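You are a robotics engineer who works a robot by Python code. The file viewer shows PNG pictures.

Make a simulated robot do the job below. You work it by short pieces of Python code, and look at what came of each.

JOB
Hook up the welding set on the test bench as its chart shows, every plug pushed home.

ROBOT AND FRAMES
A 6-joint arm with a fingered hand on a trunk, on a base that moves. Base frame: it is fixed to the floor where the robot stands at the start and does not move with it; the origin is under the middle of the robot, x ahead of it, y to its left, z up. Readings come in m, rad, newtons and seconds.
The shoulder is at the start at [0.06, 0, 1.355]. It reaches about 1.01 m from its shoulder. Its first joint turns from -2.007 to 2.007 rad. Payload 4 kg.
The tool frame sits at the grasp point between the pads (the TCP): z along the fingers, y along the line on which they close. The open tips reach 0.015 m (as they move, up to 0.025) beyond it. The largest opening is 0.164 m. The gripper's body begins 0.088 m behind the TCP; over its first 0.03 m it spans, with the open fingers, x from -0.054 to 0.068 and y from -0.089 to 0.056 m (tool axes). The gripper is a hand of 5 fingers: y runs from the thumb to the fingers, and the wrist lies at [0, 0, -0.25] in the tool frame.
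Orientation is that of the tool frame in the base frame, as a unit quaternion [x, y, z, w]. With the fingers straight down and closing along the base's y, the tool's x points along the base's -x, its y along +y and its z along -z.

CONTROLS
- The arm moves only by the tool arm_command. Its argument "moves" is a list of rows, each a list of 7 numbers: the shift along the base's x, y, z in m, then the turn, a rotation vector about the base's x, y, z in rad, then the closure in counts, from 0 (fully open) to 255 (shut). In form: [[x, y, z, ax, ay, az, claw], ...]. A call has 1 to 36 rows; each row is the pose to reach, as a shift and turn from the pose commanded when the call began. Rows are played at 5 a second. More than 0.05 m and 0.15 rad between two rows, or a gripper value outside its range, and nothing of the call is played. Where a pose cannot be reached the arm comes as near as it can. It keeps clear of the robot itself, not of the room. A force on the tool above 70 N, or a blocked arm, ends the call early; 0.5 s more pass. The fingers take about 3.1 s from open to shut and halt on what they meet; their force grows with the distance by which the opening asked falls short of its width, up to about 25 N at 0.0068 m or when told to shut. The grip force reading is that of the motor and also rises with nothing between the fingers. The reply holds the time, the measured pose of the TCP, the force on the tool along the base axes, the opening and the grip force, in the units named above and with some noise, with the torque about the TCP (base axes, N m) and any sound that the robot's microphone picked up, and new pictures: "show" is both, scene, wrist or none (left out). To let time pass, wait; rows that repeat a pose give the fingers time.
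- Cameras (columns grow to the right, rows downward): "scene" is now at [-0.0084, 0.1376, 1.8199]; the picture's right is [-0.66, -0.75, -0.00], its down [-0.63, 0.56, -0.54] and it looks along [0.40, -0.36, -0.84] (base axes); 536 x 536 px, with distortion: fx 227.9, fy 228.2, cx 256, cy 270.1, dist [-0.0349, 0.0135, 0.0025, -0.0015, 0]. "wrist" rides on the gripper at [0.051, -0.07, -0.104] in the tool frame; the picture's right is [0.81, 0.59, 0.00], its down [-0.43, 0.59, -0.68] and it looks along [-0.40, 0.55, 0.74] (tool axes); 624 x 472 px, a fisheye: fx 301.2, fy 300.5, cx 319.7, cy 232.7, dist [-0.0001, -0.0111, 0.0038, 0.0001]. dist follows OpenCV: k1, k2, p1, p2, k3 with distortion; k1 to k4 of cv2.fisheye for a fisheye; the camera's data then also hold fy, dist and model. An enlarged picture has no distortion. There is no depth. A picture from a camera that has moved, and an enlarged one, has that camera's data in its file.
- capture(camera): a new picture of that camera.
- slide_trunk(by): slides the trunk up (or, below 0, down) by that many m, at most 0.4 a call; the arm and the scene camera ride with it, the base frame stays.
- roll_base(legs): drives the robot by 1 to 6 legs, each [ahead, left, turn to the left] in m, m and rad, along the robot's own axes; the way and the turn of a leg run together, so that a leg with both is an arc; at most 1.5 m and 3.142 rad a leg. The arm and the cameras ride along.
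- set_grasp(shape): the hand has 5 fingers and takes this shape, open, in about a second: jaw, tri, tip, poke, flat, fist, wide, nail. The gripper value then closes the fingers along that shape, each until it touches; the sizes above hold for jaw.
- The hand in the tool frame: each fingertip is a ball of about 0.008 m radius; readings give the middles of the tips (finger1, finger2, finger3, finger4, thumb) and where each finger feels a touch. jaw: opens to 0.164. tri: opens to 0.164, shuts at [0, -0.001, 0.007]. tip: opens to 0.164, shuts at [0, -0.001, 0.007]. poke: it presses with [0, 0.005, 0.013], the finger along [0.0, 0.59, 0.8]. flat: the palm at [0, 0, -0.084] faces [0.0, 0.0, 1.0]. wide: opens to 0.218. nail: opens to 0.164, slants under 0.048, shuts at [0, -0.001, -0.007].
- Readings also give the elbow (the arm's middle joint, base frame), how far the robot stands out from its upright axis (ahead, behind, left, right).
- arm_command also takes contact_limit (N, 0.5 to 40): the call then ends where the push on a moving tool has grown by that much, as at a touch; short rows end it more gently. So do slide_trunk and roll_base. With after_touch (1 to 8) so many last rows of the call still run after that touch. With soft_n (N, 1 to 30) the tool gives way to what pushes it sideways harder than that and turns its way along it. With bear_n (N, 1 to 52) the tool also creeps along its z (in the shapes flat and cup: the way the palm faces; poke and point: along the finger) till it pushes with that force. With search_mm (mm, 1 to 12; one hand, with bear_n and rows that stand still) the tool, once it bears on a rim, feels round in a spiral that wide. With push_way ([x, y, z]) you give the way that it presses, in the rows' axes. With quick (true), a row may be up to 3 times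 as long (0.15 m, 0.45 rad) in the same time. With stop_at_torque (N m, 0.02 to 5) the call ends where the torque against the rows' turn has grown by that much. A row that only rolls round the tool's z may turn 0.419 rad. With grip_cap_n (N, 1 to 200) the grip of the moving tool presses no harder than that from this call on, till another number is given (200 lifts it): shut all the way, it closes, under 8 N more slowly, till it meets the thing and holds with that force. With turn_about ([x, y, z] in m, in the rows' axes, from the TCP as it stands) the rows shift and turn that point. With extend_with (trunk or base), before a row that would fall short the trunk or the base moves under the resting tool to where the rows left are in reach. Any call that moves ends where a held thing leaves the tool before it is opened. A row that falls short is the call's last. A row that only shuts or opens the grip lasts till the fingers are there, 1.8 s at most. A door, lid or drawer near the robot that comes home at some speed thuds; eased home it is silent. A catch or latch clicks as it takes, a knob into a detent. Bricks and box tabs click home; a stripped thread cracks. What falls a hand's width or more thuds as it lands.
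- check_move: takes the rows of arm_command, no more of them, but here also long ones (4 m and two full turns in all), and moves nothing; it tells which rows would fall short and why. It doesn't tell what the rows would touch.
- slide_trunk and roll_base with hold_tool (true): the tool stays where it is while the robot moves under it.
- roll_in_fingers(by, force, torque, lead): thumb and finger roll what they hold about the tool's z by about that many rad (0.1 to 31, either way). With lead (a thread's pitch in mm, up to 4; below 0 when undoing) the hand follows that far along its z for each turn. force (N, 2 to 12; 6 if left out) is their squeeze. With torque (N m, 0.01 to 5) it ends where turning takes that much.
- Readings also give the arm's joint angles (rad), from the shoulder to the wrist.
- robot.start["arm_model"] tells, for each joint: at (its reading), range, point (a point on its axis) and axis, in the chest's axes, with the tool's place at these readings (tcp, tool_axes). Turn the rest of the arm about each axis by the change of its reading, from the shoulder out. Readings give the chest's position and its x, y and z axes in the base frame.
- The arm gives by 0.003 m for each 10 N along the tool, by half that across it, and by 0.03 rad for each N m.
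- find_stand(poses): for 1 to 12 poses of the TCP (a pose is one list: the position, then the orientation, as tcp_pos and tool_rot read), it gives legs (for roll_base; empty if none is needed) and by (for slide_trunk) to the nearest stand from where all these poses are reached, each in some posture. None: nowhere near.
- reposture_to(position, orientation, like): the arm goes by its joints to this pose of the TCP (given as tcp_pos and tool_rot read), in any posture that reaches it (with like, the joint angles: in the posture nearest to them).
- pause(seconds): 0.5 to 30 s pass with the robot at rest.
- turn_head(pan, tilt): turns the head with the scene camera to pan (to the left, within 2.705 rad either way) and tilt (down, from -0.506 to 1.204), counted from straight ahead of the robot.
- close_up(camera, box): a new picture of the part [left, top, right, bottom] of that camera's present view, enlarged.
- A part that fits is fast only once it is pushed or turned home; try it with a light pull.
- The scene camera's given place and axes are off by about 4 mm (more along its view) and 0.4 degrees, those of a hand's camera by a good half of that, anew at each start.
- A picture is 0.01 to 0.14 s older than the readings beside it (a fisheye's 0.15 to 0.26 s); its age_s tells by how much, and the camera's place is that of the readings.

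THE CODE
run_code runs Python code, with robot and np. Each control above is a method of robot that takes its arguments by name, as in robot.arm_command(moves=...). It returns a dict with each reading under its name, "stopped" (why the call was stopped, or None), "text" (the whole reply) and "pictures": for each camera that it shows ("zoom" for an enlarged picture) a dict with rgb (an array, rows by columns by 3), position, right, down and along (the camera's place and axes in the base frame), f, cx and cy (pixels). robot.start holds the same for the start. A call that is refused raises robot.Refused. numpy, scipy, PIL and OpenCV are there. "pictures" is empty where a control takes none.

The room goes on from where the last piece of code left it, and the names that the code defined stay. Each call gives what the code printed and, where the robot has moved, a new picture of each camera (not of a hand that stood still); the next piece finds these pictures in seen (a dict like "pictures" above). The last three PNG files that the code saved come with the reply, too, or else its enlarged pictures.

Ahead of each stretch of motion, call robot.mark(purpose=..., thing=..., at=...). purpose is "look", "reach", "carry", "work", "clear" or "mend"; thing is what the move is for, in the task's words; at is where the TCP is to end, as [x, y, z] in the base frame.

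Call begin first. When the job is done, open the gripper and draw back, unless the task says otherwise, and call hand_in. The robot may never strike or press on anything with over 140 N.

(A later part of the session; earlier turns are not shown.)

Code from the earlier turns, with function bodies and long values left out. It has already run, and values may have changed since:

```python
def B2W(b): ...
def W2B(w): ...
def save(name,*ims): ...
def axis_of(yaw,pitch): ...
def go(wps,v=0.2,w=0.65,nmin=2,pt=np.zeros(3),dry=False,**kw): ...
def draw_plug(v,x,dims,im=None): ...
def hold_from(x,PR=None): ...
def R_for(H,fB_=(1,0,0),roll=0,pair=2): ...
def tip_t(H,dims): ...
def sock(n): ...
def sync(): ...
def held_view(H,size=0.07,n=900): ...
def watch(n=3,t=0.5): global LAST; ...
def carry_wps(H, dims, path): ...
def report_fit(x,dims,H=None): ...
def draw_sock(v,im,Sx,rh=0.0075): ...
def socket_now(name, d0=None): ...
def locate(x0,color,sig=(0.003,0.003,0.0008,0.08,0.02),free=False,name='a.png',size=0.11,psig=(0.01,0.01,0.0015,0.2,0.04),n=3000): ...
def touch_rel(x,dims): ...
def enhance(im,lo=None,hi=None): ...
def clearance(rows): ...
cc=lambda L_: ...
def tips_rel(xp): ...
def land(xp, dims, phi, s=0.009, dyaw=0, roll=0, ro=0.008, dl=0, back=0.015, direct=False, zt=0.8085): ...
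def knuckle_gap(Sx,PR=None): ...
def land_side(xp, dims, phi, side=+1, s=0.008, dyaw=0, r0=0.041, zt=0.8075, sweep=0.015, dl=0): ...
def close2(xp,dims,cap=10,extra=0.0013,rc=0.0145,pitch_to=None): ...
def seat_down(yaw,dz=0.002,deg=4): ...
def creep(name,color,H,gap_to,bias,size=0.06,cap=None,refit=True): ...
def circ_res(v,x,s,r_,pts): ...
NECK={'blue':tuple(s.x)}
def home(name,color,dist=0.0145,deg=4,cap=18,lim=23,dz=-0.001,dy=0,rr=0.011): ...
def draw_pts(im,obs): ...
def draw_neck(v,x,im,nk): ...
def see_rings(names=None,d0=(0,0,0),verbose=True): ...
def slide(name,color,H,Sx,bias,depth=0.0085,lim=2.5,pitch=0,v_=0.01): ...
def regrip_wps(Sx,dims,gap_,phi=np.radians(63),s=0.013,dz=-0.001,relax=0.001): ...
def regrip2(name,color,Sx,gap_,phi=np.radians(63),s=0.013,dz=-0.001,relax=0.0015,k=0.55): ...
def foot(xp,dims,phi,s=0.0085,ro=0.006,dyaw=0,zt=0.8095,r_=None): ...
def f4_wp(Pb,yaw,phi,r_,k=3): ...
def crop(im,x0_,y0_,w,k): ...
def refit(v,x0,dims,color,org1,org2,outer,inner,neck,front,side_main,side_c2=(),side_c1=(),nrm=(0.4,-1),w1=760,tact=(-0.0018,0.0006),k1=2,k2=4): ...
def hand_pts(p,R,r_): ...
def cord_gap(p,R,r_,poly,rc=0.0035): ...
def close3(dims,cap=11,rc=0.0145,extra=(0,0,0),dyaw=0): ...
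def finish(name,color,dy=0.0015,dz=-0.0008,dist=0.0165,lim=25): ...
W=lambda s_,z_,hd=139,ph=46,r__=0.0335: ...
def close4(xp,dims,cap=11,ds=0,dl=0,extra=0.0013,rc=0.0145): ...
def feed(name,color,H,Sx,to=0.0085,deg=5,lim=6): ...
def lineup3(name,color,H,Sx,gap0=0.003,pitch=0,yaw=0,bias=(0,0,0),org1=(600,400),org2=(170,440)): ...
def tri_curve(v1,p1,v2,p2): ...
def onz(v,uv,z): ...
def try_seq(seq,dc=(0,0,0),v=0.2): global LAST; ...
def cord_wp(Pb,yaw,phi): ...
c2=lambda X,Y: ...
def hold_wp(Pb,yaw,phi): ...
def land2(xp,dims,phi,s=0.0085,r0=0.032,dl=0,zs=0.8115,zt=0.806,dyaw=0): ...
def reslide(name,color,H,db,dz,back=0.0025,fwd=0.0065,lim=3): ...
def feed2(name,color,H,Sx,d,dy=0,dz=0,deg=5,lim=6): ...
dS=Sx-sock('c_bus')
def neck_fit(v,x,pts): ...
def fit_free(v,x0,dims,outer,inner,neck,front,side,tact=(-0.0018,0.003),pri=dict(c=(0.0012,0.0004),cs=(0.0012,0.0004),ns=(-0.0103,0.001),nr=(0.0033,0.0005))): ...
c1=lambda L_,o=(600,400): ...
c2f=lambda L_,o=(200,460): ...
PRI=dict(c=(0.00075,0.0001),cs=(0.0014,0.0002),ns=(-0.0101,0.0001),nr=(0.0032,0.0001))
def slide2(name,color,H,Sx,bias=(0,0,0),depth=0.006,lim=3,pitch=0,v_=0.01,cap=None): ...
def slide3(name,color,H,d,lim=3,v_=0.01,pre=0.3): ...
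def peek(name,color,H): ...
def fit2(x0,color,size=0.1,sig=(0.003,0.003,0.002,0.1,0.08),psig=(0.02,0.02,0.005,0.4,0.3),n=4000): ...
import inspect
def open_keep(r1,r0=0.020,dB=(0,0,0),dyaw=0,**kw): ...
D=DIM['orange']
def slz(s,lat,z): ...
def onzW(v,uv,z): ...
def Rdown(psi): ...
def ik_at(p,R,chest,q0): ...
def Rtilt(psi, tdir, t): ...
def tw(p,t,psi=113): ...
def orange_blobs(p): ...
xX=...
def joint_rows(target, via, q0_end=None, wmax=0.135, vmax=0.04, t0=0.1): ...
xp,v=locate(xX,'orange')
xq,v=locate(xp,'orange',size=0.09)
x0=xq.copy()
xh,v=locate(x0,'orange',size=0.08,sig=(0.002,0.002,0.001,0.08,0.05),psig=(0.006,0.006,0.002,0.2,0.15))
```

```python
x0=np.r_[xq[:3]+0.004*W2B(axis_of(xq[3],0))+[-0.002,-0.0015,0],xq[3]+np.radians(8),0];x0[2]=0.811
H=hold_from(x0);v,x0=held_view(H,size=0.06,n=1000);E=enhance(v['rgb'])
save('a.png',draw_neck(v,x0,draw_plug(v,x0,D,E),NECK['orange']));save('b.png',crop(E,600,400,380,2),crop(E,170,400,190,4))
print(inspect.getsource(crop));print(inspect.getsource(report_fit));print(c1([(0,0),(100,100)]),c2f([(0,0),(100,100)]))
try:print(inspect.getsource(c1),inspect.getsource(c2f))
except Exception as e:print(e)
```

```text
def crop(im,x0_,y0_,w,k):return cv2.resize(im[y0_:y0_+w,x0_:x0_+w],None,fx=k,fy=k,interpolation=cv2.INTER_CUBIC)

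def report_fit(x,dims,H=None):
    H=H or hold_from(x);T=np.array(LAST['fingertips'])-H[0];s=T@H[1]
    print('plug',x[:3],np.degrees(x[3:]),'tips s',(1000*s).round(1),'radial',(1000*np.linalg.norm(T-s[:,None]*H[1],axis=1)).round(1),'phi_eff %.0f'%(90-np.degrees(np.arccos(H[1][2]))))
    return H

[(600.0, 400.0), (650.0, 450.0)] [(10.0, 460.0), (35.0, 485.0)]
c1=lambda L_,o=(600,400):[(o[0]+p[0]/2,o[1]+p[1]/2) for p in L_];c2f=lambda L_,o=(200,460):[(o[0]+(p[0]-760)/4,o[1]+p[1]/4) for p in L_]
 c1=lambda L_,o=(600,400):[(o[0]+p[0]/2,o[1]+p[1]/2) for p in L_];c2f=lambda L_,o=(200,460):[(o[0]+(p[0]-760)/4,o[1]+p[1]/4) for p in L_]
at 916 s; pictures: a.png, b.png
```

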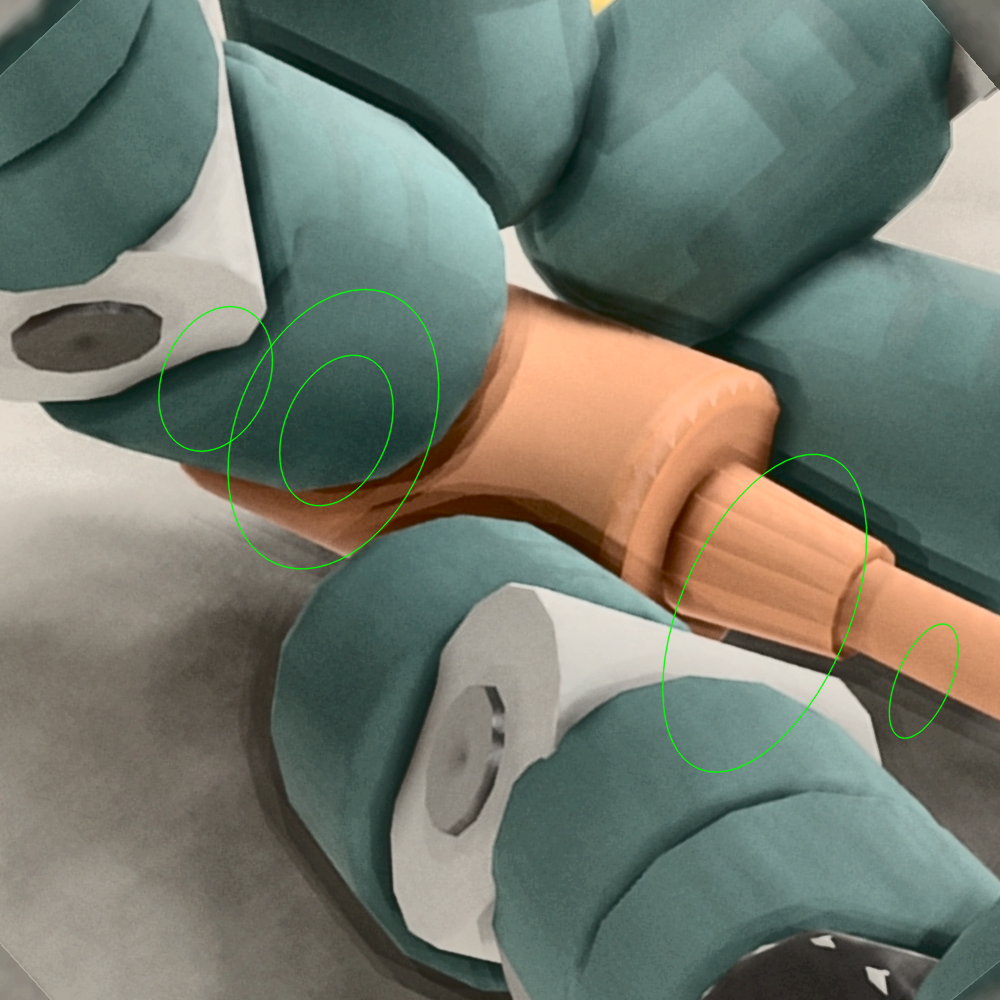

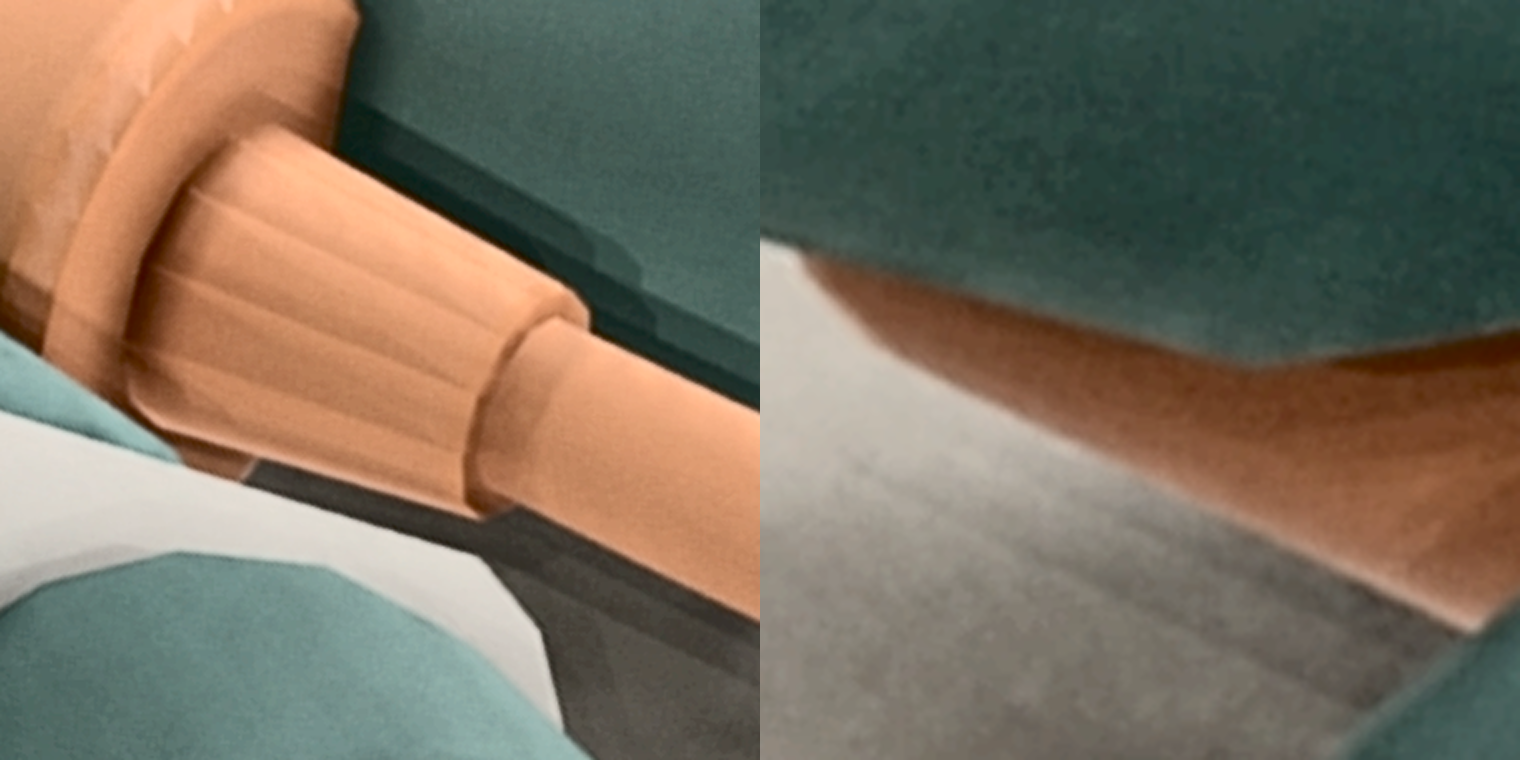

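```python
Sx=sock('ps_cooler')+dS
outer=[(608,545),(616,503),(636,455),(662,413),(700,380)]
inner=c1([(45,345),(60,270),(95,185),(140,105),(200,30),(352,50),(342,110),(252,470)])
neck=c1([(470,500),(464,455),(478,395),(505,345),(545,312),(575,298)])
front=c2f([(805,262),(835,305),(870,342)],(170,400))
side=c2f([(1000,410),(1200,508),(1400,600)],(170,400))+[(520,290),(600,318),(680,346)]
xa,sh=fit_free(v,x0,D,outer,inner,neck,front,side,tact=(-0.003,0.001),pri=PRI);H=hold_from(xa);touch_rel(xa,D)
save('a.png',draw_neck(v,xa,draw_plug(v,xa,D,E),NECK['orange']))
```

```text
rms 1.50 sd [0.     0.0005 0.0003 0.0102 0.0081 0.0001 0.0002 0.0001 0.0001] shape [  0.82   1.29 -10.08   3.15]
plug [ 0.3992 -0.1825  0.8144] [-39.5465   3.047 ] tips s [15.9 19.8 10.1  3.1  3.8] radial [14.3 19.4 18.8 17.  12.7] phi_eff 42
tip-S [-0.281   0.0167 -0.1194]
tips (s,l,u) [[15.9, 7.5, 12.2], [19.8, -4.9, 18.8], [10.1, -13.7, 12.9], [3.1, -16.9, 2.1], [3.8, 11.3, -5.7]]
touch (s,l,u) [[18.8, 3.2, 8.0], None, None, [3.0, -12.3, 1.6], [5.0, 4.8, -3.9]]
at 916 s; pictures: a.png
```

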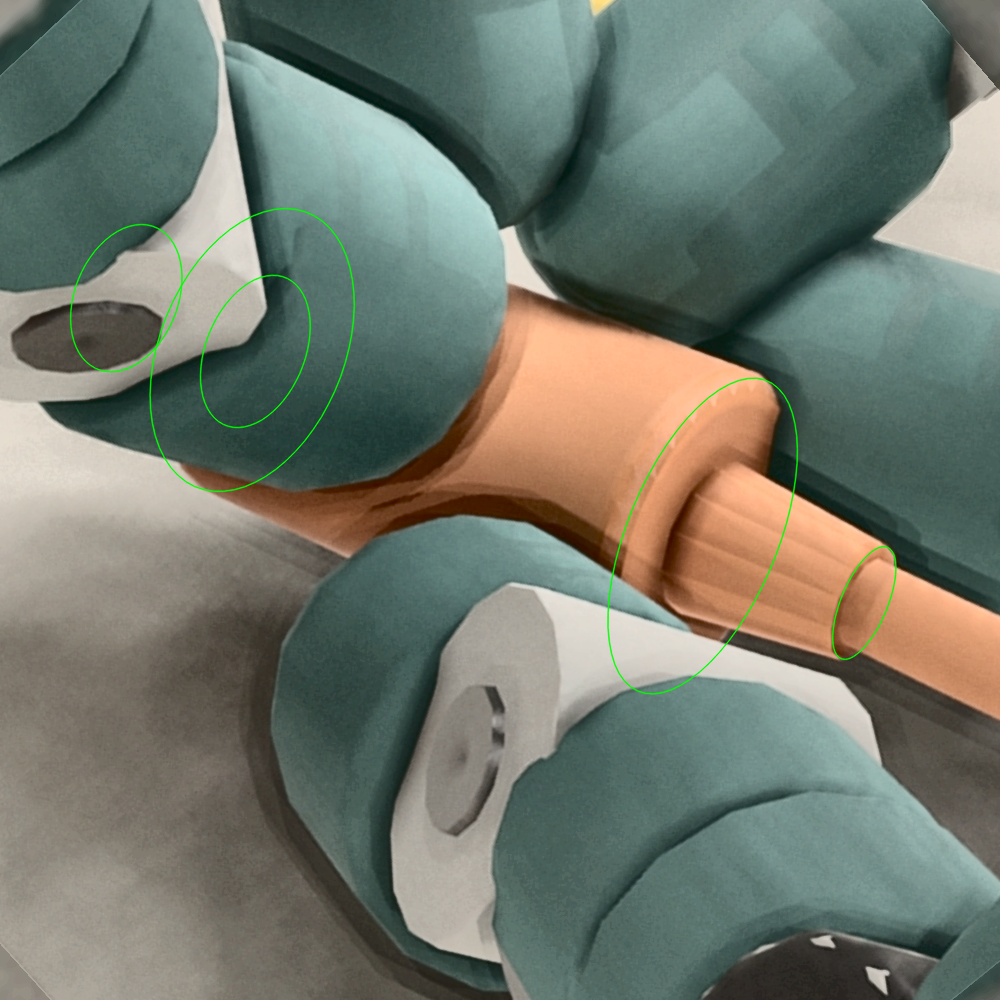

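```python
robot.mark(purpose='reach',thing='orange plug',at=B2W(xa[:3]+[0,0,0.012]).tolist())
open_keep(0.034,0.020,dB=(0,0,0.0005),grip_cap_n=200);watch(1)
x0=xa.copy();x0[2]=0.8105;x0[4]=0;x0[3]=np.radians(-46)
xq,v=locate(x0,'orange',size=0.09,sig=(0.003,0.003,0.0005,0.1,0.01),psig=(0.01,0.01,0.0008,0.3,0.02));tips_rel(xq)
```

```text
w 0.0522 ff 0.1 F [0.56, -0.01, 0.51] r [33.6 33.5 34.  34.5 33.7] z [6.3 6.7 6.1 6.2 5.8] ang4 196 touch []
n 56 med err mm 0.04
orange [ 0.4018 -0.187   0.8117] [-52.8405   0.588 ] [0.0093 0.034  0.005  0.0115]
tips (s,l,z) [[-1.6, -20.4, 809.4], [-2.6, 20.3, 809.8]] r [33.6 33.5 34.  34.5 33.7] F [0.2, 0.6, 0.0] touch z []
at 918 s; pictures: scene, wrist, a.png
```

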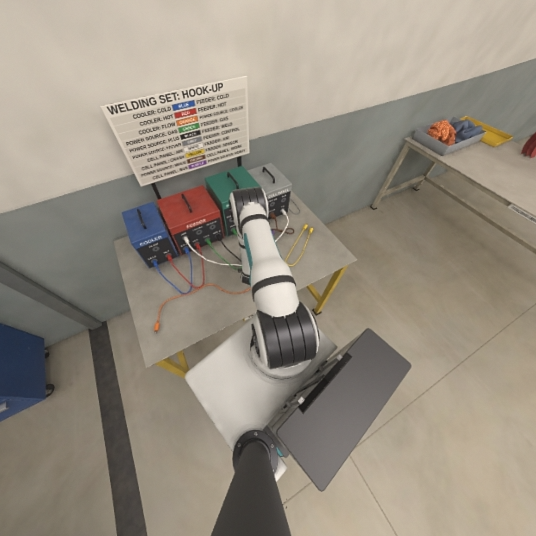

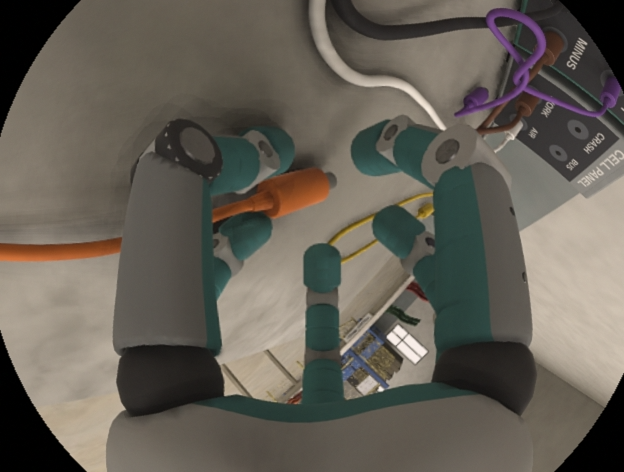

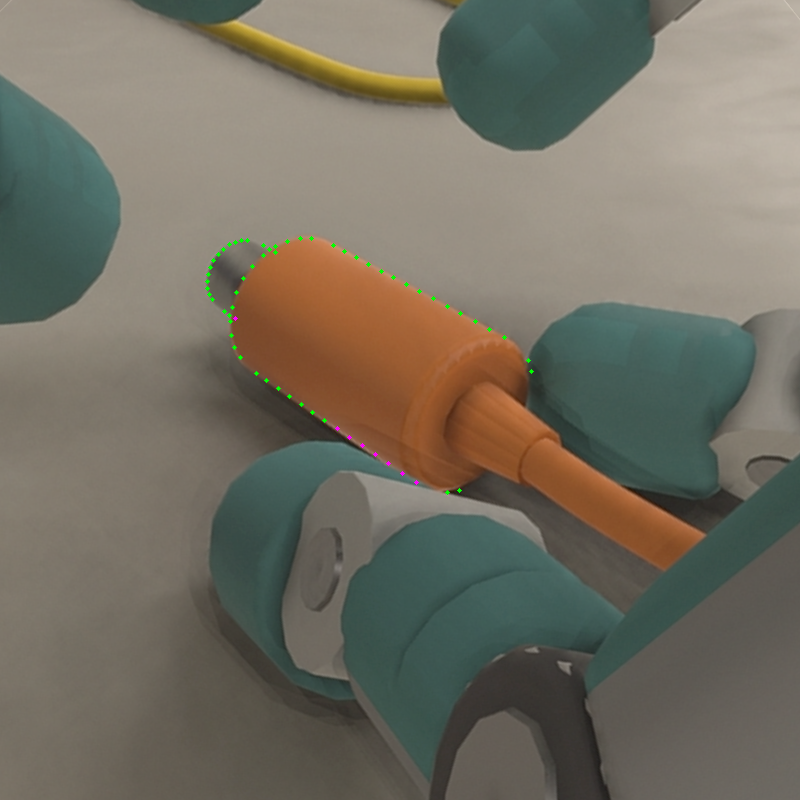

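```python
close4(xq,D,cap=11,ds=0.008,dl=-0.002,extra=0.001)
x0=np.r_[xq[:3]+0.007*W2B(axis_of(xq[3],0))+[-0.002,-0.0015,0],xq[3]+np.radians(10),0.03];x0[2]=0.814
H=hold_from(x0);v,x0=held_view(H,size=0.06,n=1000);E=enhance(v['rgb'])
save('a.png',draw_neck(v,x0,draw_plug(v,x0,D,E),NECK['orange']));save('b.png',crop(E,600,400,380,2),crop(E,200,460,190,4))
```

```text
w 0.0286 ff 8.0 F [0.23, 0.09, 0.31] r [ 7.9 10.7  9.8 22.7 21.5] z [3.  2.7 1.8 4.2 5.6] ang4 185 touch [0, 0, 0, 1, 1]
tips (s,l,z) [[13.9, -18.8, 813.3], [12.9, 11.4, 810.8]] r [ 7.9 10.7  9.8 22.7 21.5] F [0.5, 1.7, -0.1] touch z [None, None, None, np.float64(813.4), np.float64(811.0)]
at 921 s; pictures: scene, wrist, a.png, b.png
```

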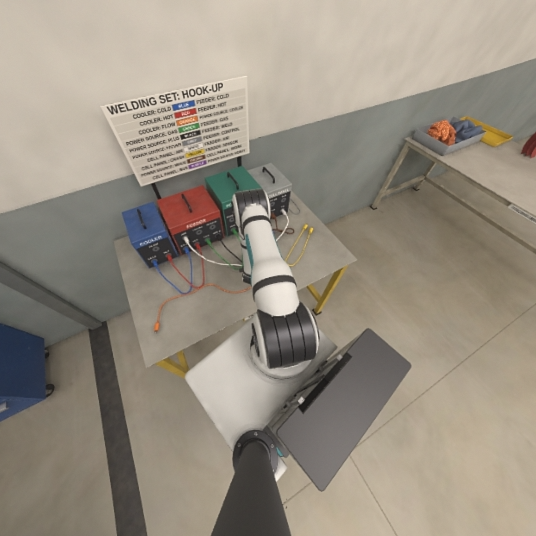

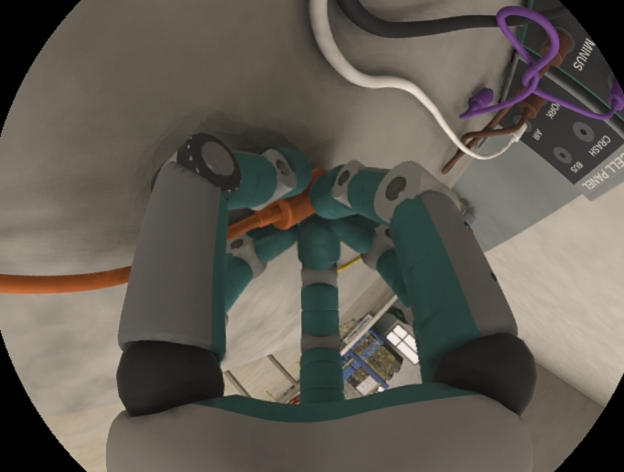

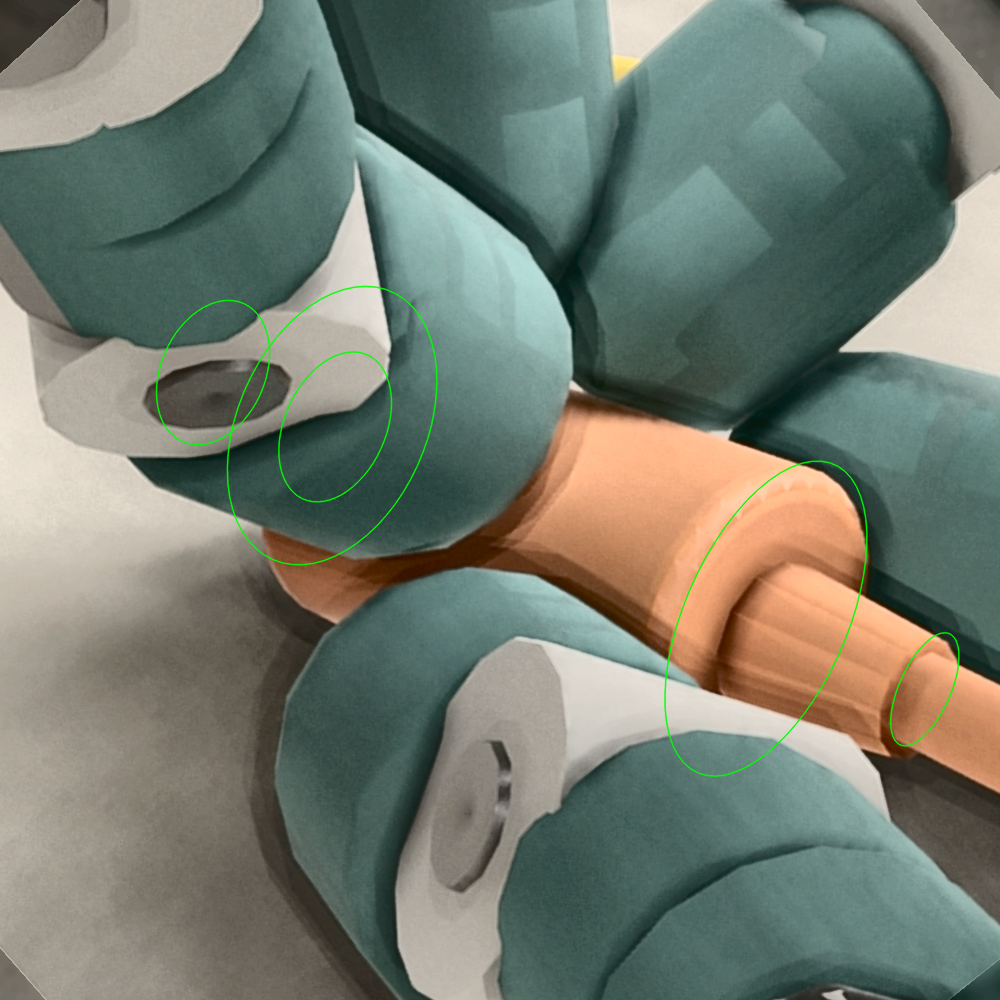

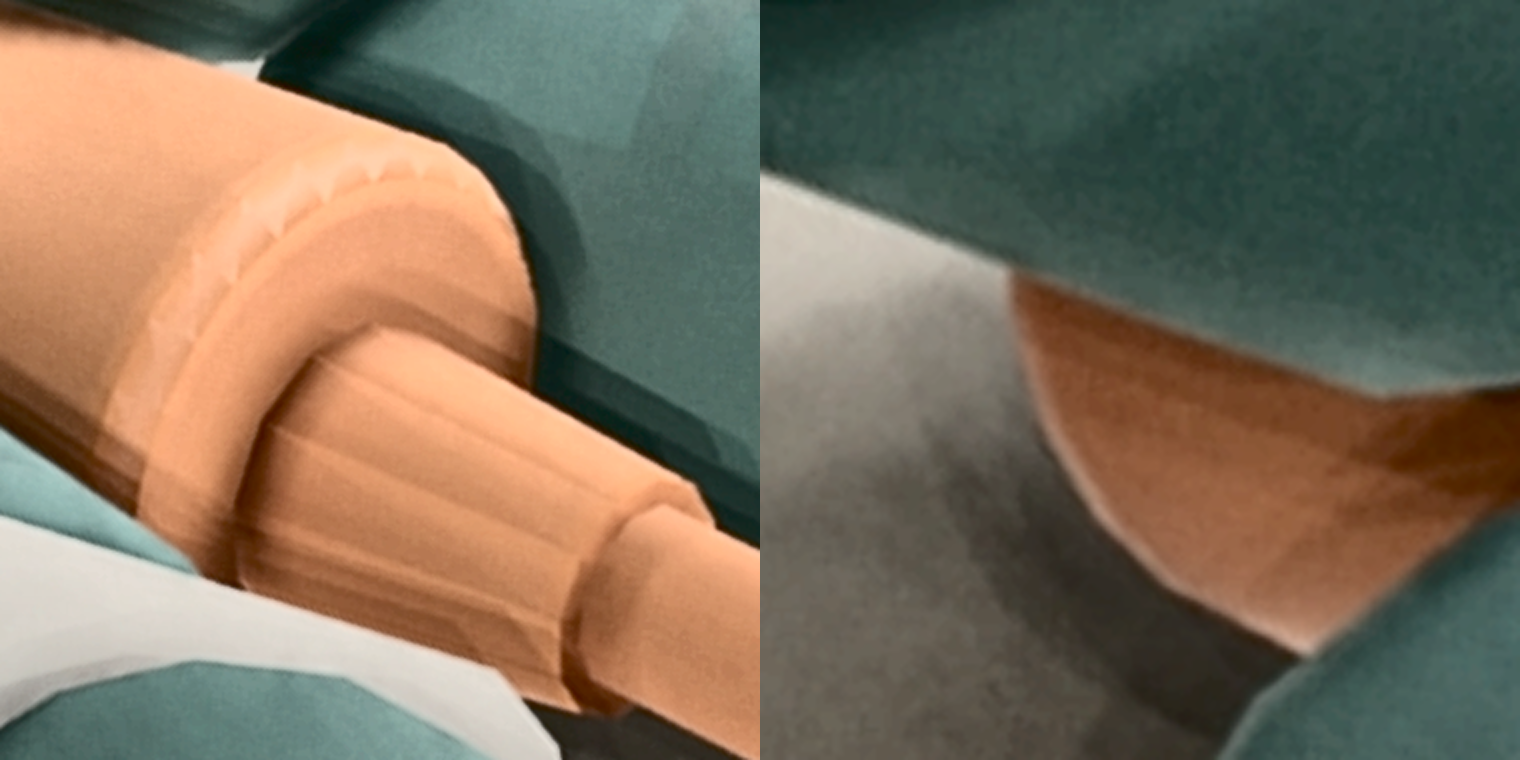

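```python
outer=c1([(100,440),(118,380),(155,295),(205,225),(265,172),(445,145),(480,175)])
inner=c1([(140,495),(150,440),(178,375),(215,305),(270,245),(335,200),(400,178),(537,300),(533,375)])
neck=c1([(567,700),(560,640),(575,575),(610,525),(655,490),(692,484),(712,520),(605,714)])
front=c2f([(1010,290),(1025,370),(1050,440),(1100,515),(1160,580)])
side=c2f([(1220,612),(1290,650)])+c1([(130,45),(230,75),(330,110),(400,132)])
xa,sh=fit_free(v,x0,D,outer,inner,neck,front,side,tact=(-0.003,0.001),pri=PRI);H=hold_from(xa);touch_rel(xa,D)
save('a.png',draw_neck(v,xa,draw_plug(v,xa,D,E),NECK['orange']))
sync();S0=sock('ps_cooler')+dS;y0=np.degrees(xa[3])
wps=carry_wps(H,D,[(xa[:3]+[0.004,-0.002,0.035],y0,0),([0.48,-0.205,0.905],-22,0),([0.60,-0.226,0.937],-3,0),(S0+[-0.0455-0.018,0,0],0,0)])
rows=go(wps,v=0.1,w=0.45,pt=H[0],dry=True);print(clearance(rows).min(0))
```

```text
rms 0.64 sd [0.0001 0.0006 0.0003 0.0086 0.0061 0.0001 0.0001 0.     0.0001] shape [  0.82   1.25 -10.03   3.19]
plug [ 0.4043 -0.1913  0.8144] [-47.5037  -3.9296] tips s [18.2 23.8 16.6  7.3  9.3] radial [13.3 20.3 18.3 18.9 11.6] phi_eff 50
tip-S [-0.2803  0.0034 -0.1248]
tips (s,l,u) [[18.2, 5.2, 12.2], [23.8, -2.6, 20.1], [16.6, -12.2, 13.6], [7.3, -18.9, -0.6], [9.3, 11.2, -3.0]]
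touch (s,l,u) [None, None, None, [7.4, -12.5, -0.5], [7.9, 5.3, -2.8]]
rows 17 maxerr 9.833501770042129e-06 margins [1.2525 1.3172 0.6595 2.0578 0.4945 1.8657] min|q6| 0.40973832415185263 end [ 0.6814  1.3193  1.2743 -0.8045 -0.4097  1.1362]
[0.0069 0.0186]
at 921 s; pictures: a.png
```

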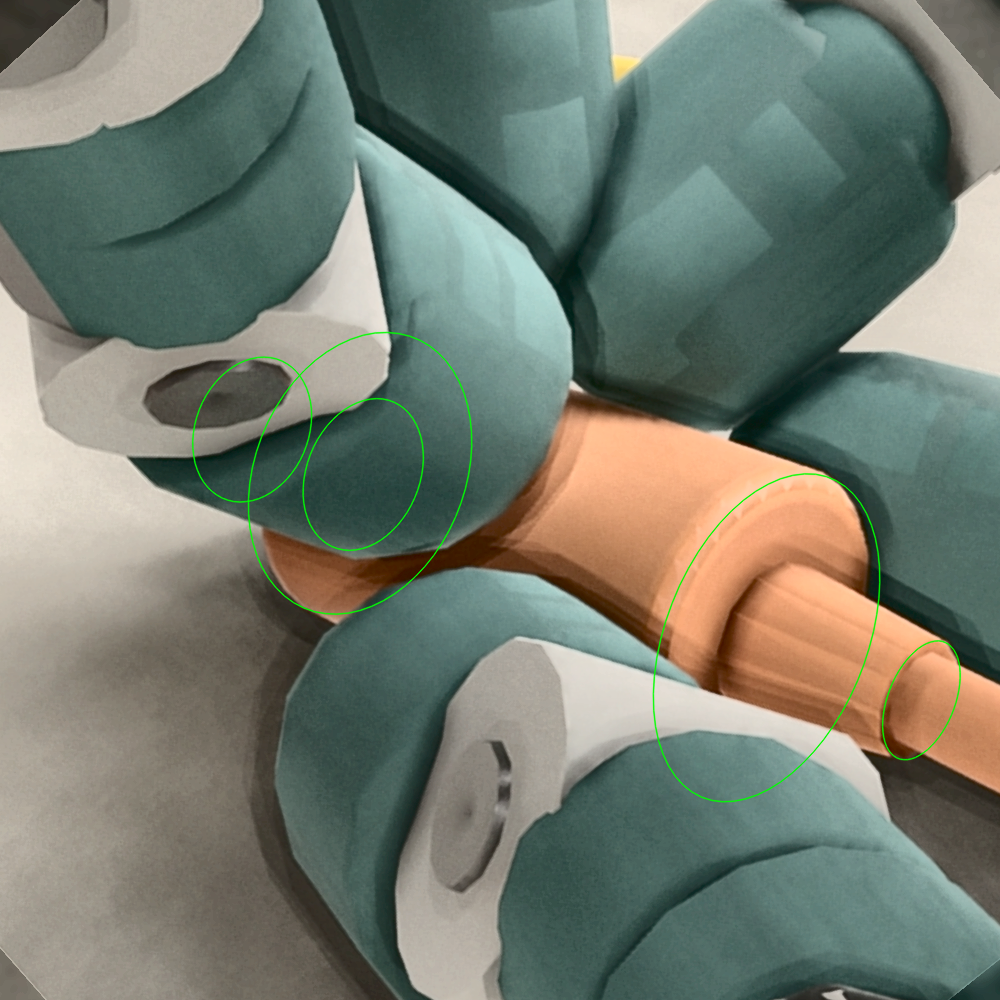

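```python
robot.mark(purpose='carry',thing='orange plug to POWER SOURCE: COOLER',at=wps[-1][0].tolist())
r=go(wps,v=0.1,w=0.45,pt=H[0],quiet=True);watch(1)
d_,_,_=see_rings(d0=dS);Sx=socket_now('ps_cooler',d_)
v,x0=held_view(H,size=0.06,n=1000);E=enhance(v['rgb'])
save('a.png',draw_sock(v,draw_neck(v,x0,draw_plug(v,x0,D,E),NECK['orange']),Sx,0.0058));save('b.png',crop(E,600,400,380,2),crop(E,200,460,190,4))
```

```text
w 0.0266 ff 7.8 F [-0.14, 0.41, -0.41] r [ 7.1  8.7 10.1 22.7 21.9] z [3.3 3.1 3.2 4.2 4.8] ang4 185 touch [0, 0, 0, 1, 1]
rings shift [-0.0011  0.0038  0.0013] {'ps_plus': (51, 0.25), 'ps_feeder': (72, 0.08)}
rings shift [-0.0011  0.0037  0.0013] {'ps_plus': (51, 0.26), 'ps_feeder': (72, 0.07)}
own ring [-0.0014  0.0039  0.0013] [(36, 0.04)]
at 925 s; pictures: scene, wrist, a.png, b.png
```

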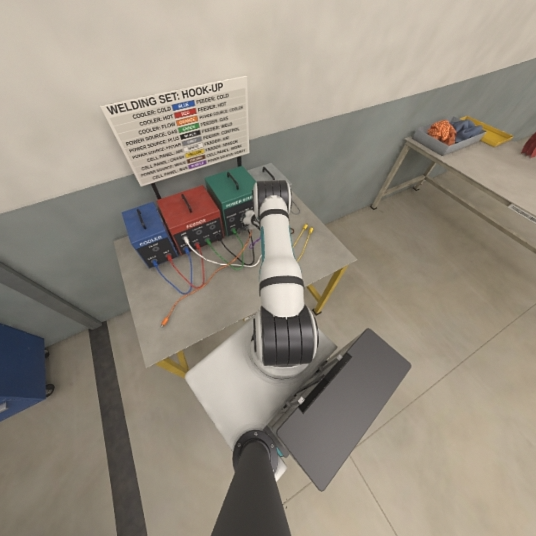

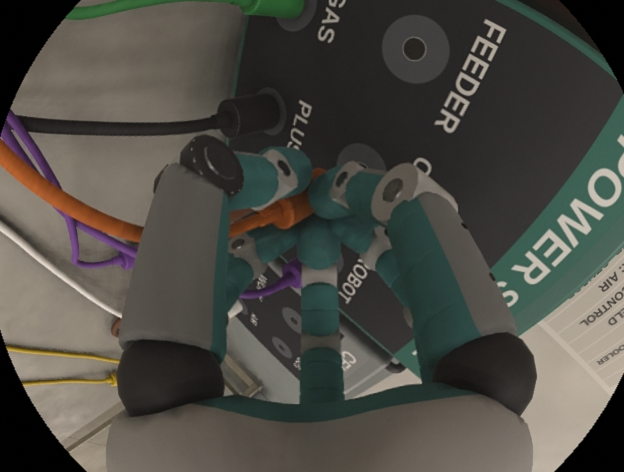

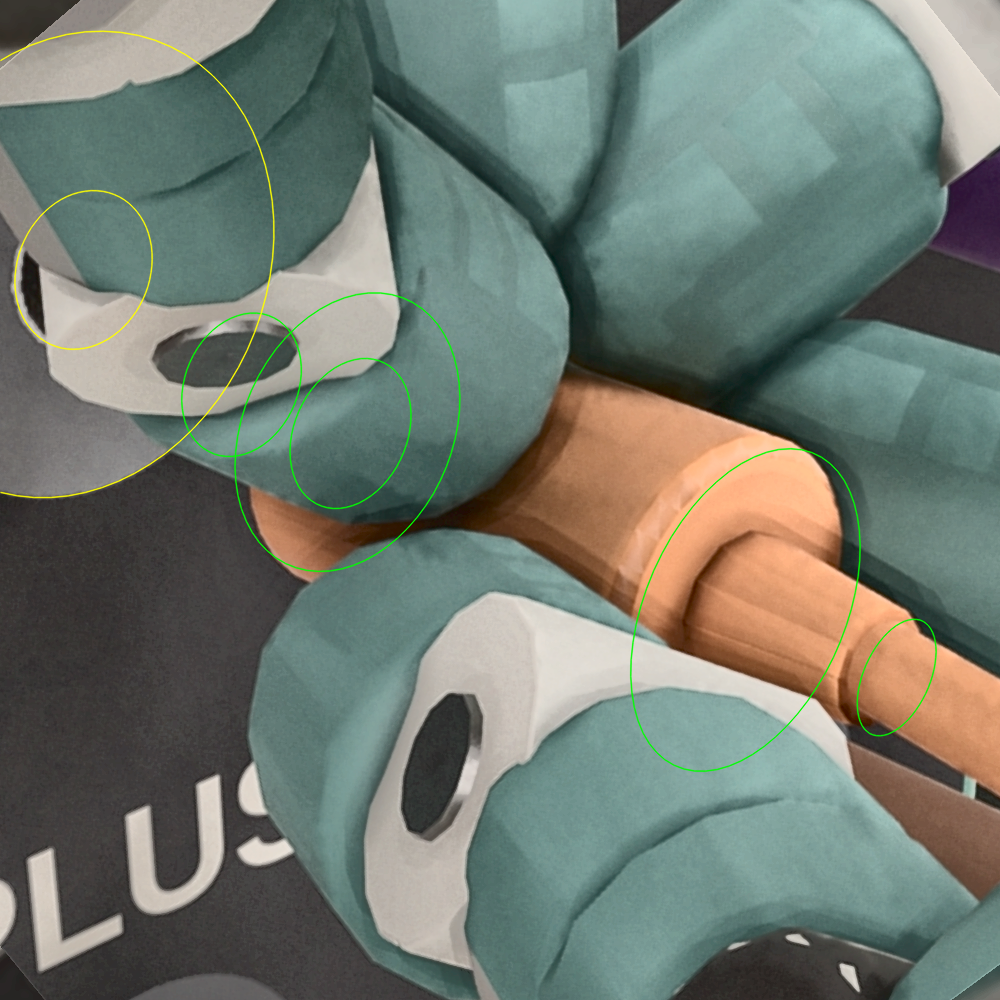

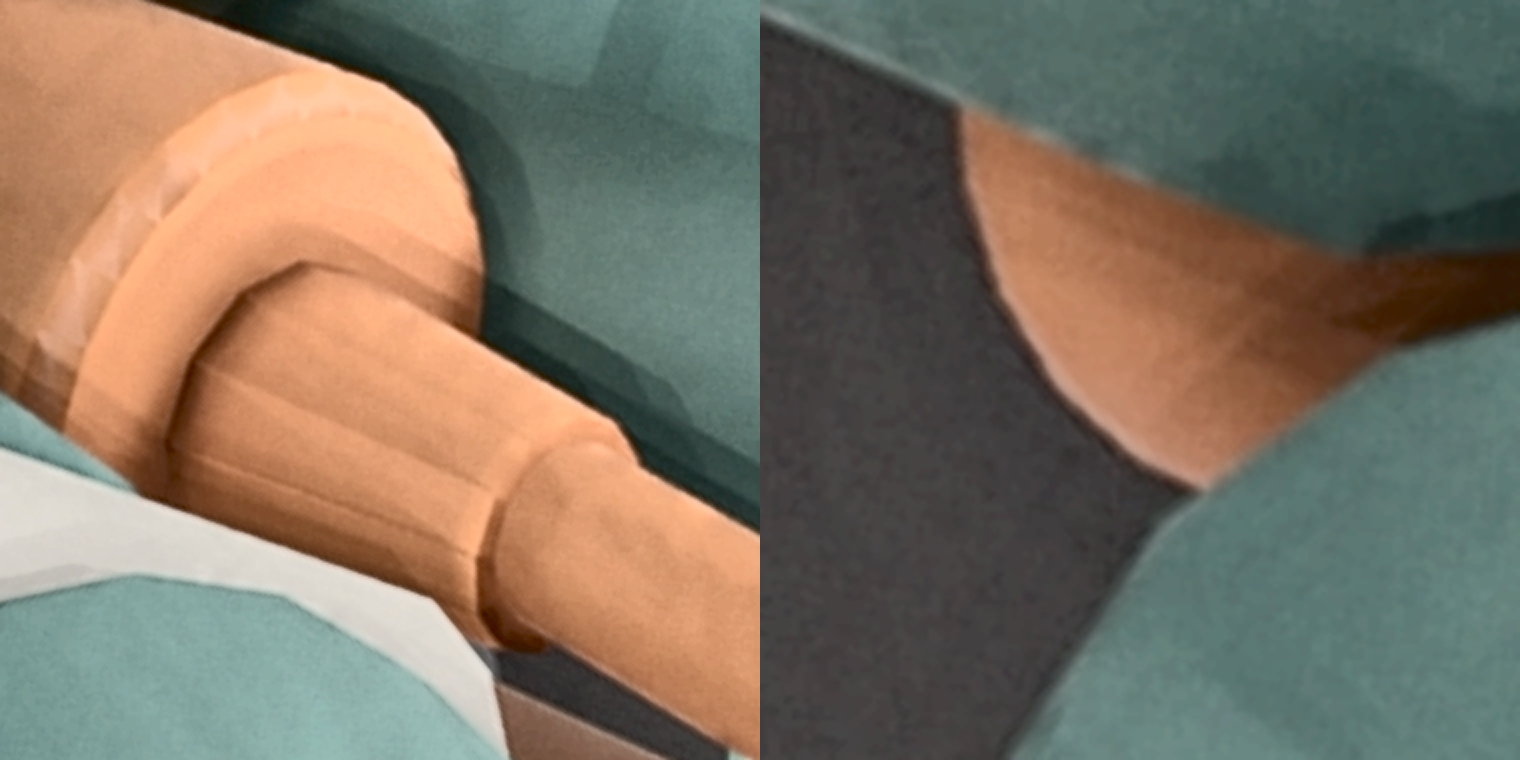

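```python
dS=d_
outer=c1([(32,345),(70,265),(120,195),(175,135),(245,88),(310,70),(385,85),(425,115)])
inner=c1([(68,420),(82,355),(108,295),(150,230),(205,180),(275,148),(345,138),(484,265),(480,325)])
neck=c1([(485,630),(475,570),(490,510),(520,462),(570,425),(610,420),(636,455),(520,652)])
front=c2f([(960,125),(970,205),(997,290),(1048,380),(1115,445)])
side=c2f([(1160,472),(1195,490)])+c1([(190,2),(260,30),(330,60)])+[(575,369),(640,391)]
xa,sh=fit_free(v,x0,D,outer,inner,neck,front,side,tact=(-0.003,0.001),pri=PRI);H=hold_from(xa);touch_rel(xa,D)
save('a.png',draw_neck(v,xa,draw_plug(v,xa,D,E),NECK['orange']))
for p_ in (0,2,4):
    Ri=R_for(H,W2B(axis_of(0,np.radians(p_))));print(p_,knuckle_gap(Sx,(B2W(Sx)-Ri@tip_t(H,D),Ri)),90-np.degrees(np.arccos(W2B(Ri[:,2])[0])))
```

```text
rms 1.34 sd [0.     0.0001 0.0001 0.0062 0.0053 0.0001 0.0002 0.0001 0.0001] shape [  1.05   0.98 -10.04   3.18]
plug [ 0.6525 -0.2285  0.9334] [-2.7317 -2.9315] tips s [17.3 22.3 18.   8.3  8. ] radial [12.3 19.1 18.4 19.6 10.8] phi_eff 53
tip-S [-0.0177 -0.0015 -0.0052]
tips (s,l,u) [[17.3, 4.3, 11.5], [22.3, -3.3, 18.8], [18.0, -12.7, 13.4], [8.3, -19.6, -0.7], [8.0, 10.3, -3.4]]
touch (s,l,u) [None, None, None, [8.7, -13.5, -2.1], [8.3, 4.7, -2.0]]
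0 [16.7  9.4 16.  25.7 26. ] 52.77898745526868
2 [17.1 10.7 16.5 25.6 25.8] 54.77734543232803
4 [17.4 11.9 16.9 25.5 25.6] 56.775532600107944
at 925 s; pictures: a.png
```

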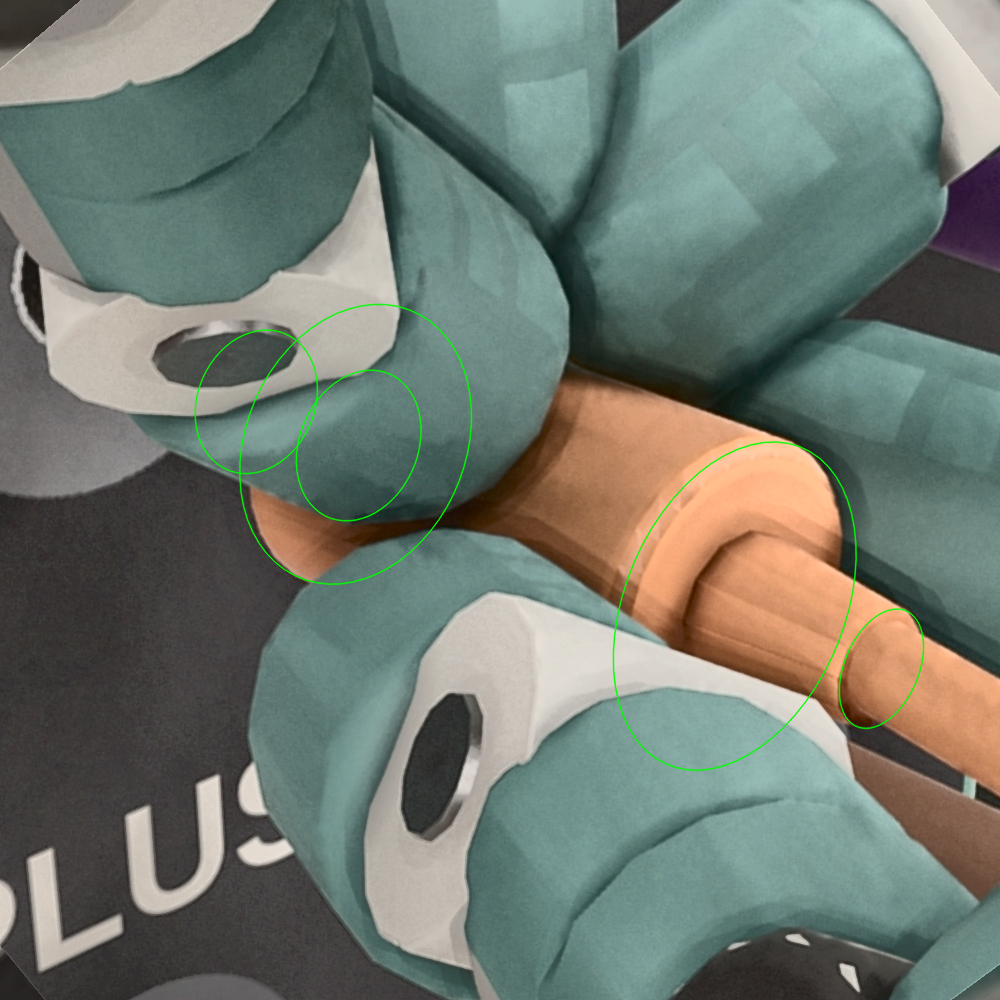

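```python
Sx,v,x0=lineup3('ps_cooler','orange',H,Sx,gap0=0.003,pitch=1,yaw=0,org2=(200,460))
```

```text
w 0.027 ff 7.4 F [0.12, -0.25, -0.95] r [ 7.1  8.7 10.1 22.7 21.9] z [3.3 3.1 3.2 4.2 4.8] ang4 185 touch [0, 0, 0, 1, 1]
rings shift [-0.0015  0.0035  0.0014] {'ps_plus': (51, 0.08), 'ps_minus': (19, 0.12), 'ps_feeder': (72, 0.08)}
own ring [-0.0016  0.0036  0.0015] [(24, 0.03)]
e [-0.0019  0.0013  0.0009] [18.9 12.1 18.2 27.5 27.8] 54.0852090752421
at 927 s; pictures: scene, wrist, b.png, c.png
```

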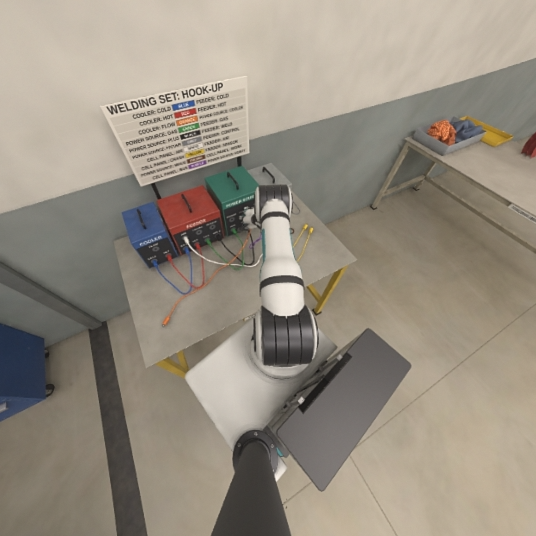

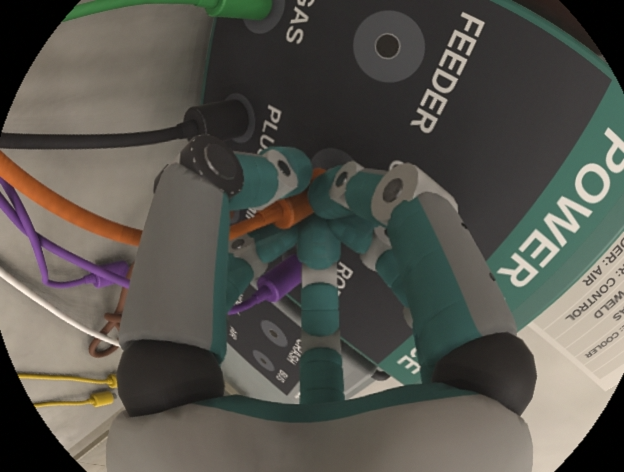

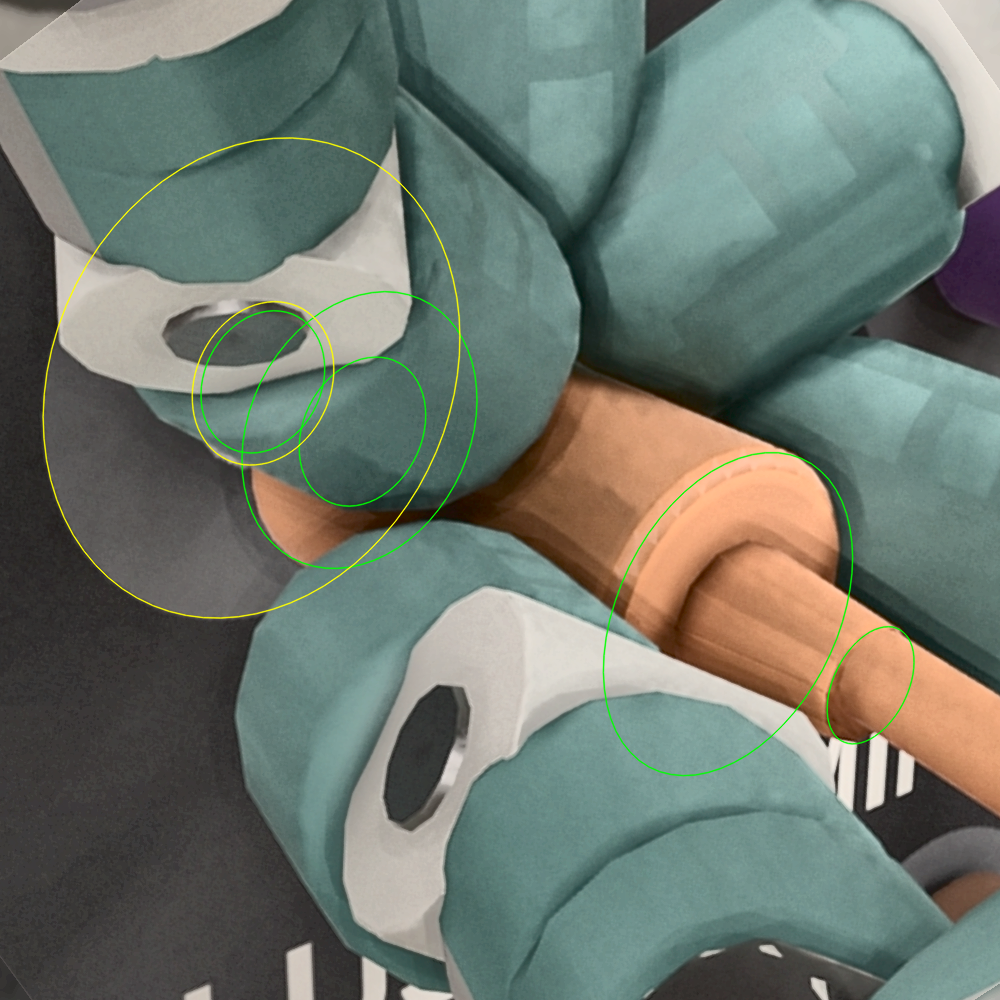

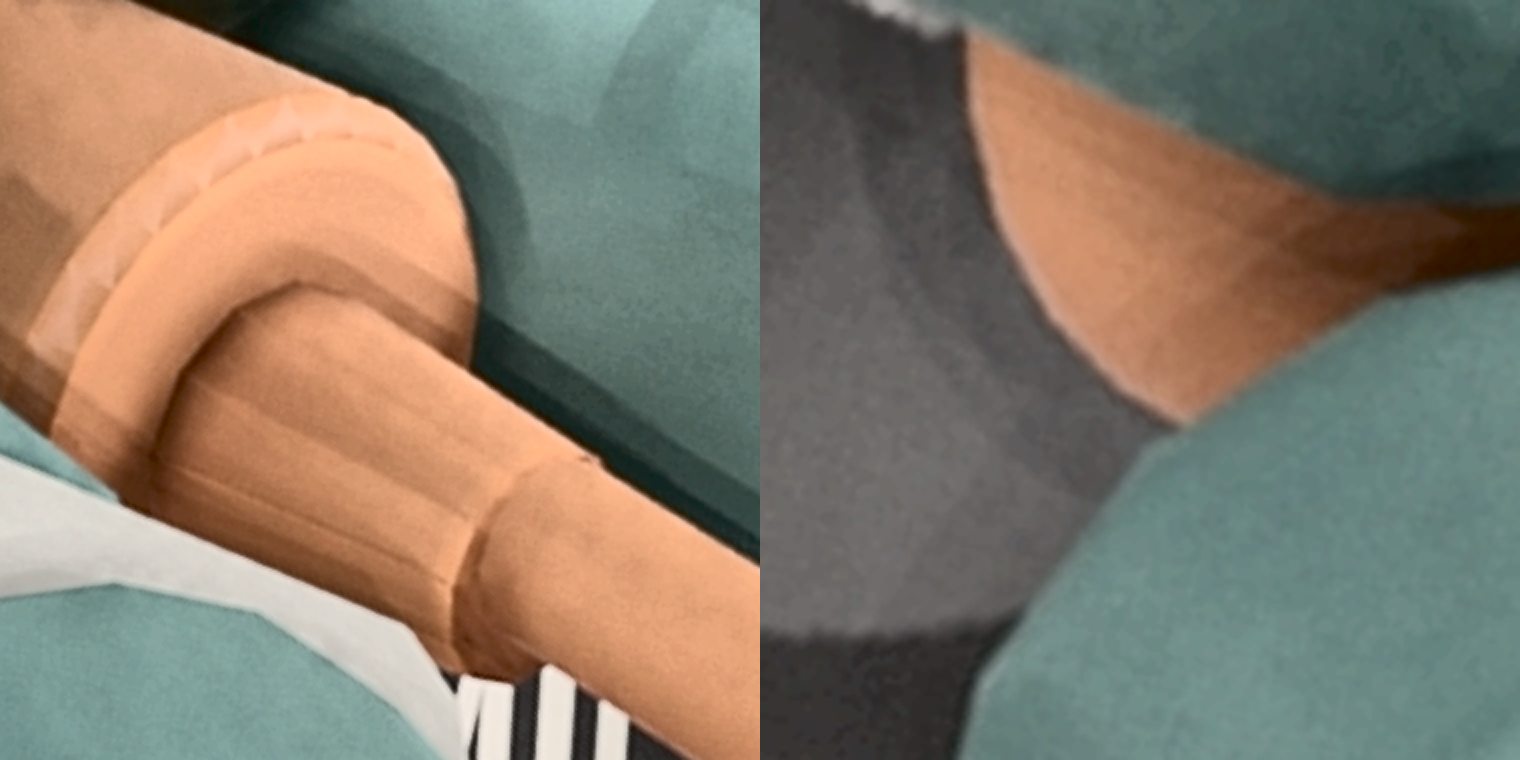

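```python
Sx,v=slide('ps_cooler','orange',H,Sx,(0,0,0),depth=0.0075,lim=2.5,pitch=1)
```

```text
STOPPED stopped in row 5: the force on the tool changed by as much as was asked; the commanded pose now lies on the row's line, as far along as the tool got
e [-0.0019  0.0013  0.0009] F [-0.9647  0.1985  0.5   ]
w 0.0272 ff 8.1 F [0.19, 1.27, 0.34] r [ 8.9  9.8  8.2 21.3 21.9] z [2.4 3.  2.2 4.7 4.8] ang4 181 touch [1, 0, 0, 1, 1]
rings shift [-0.0015  0.0032  0.0019] {'ps_plus': (51, 0.08), 'ps_minus': (18, 0.04), 'ps_feeder': (72, 0.1)}
own ring [-0.0016  0.0032  0.002 ] [(26, 0.03)]
tip-S if unmoved in hand [-0.0002 -0.0012 -0.0002] finger gaps [17.3 10.  18.  24.1 26.1]
at 929 s; pictures: scene, wrist, a.png
```

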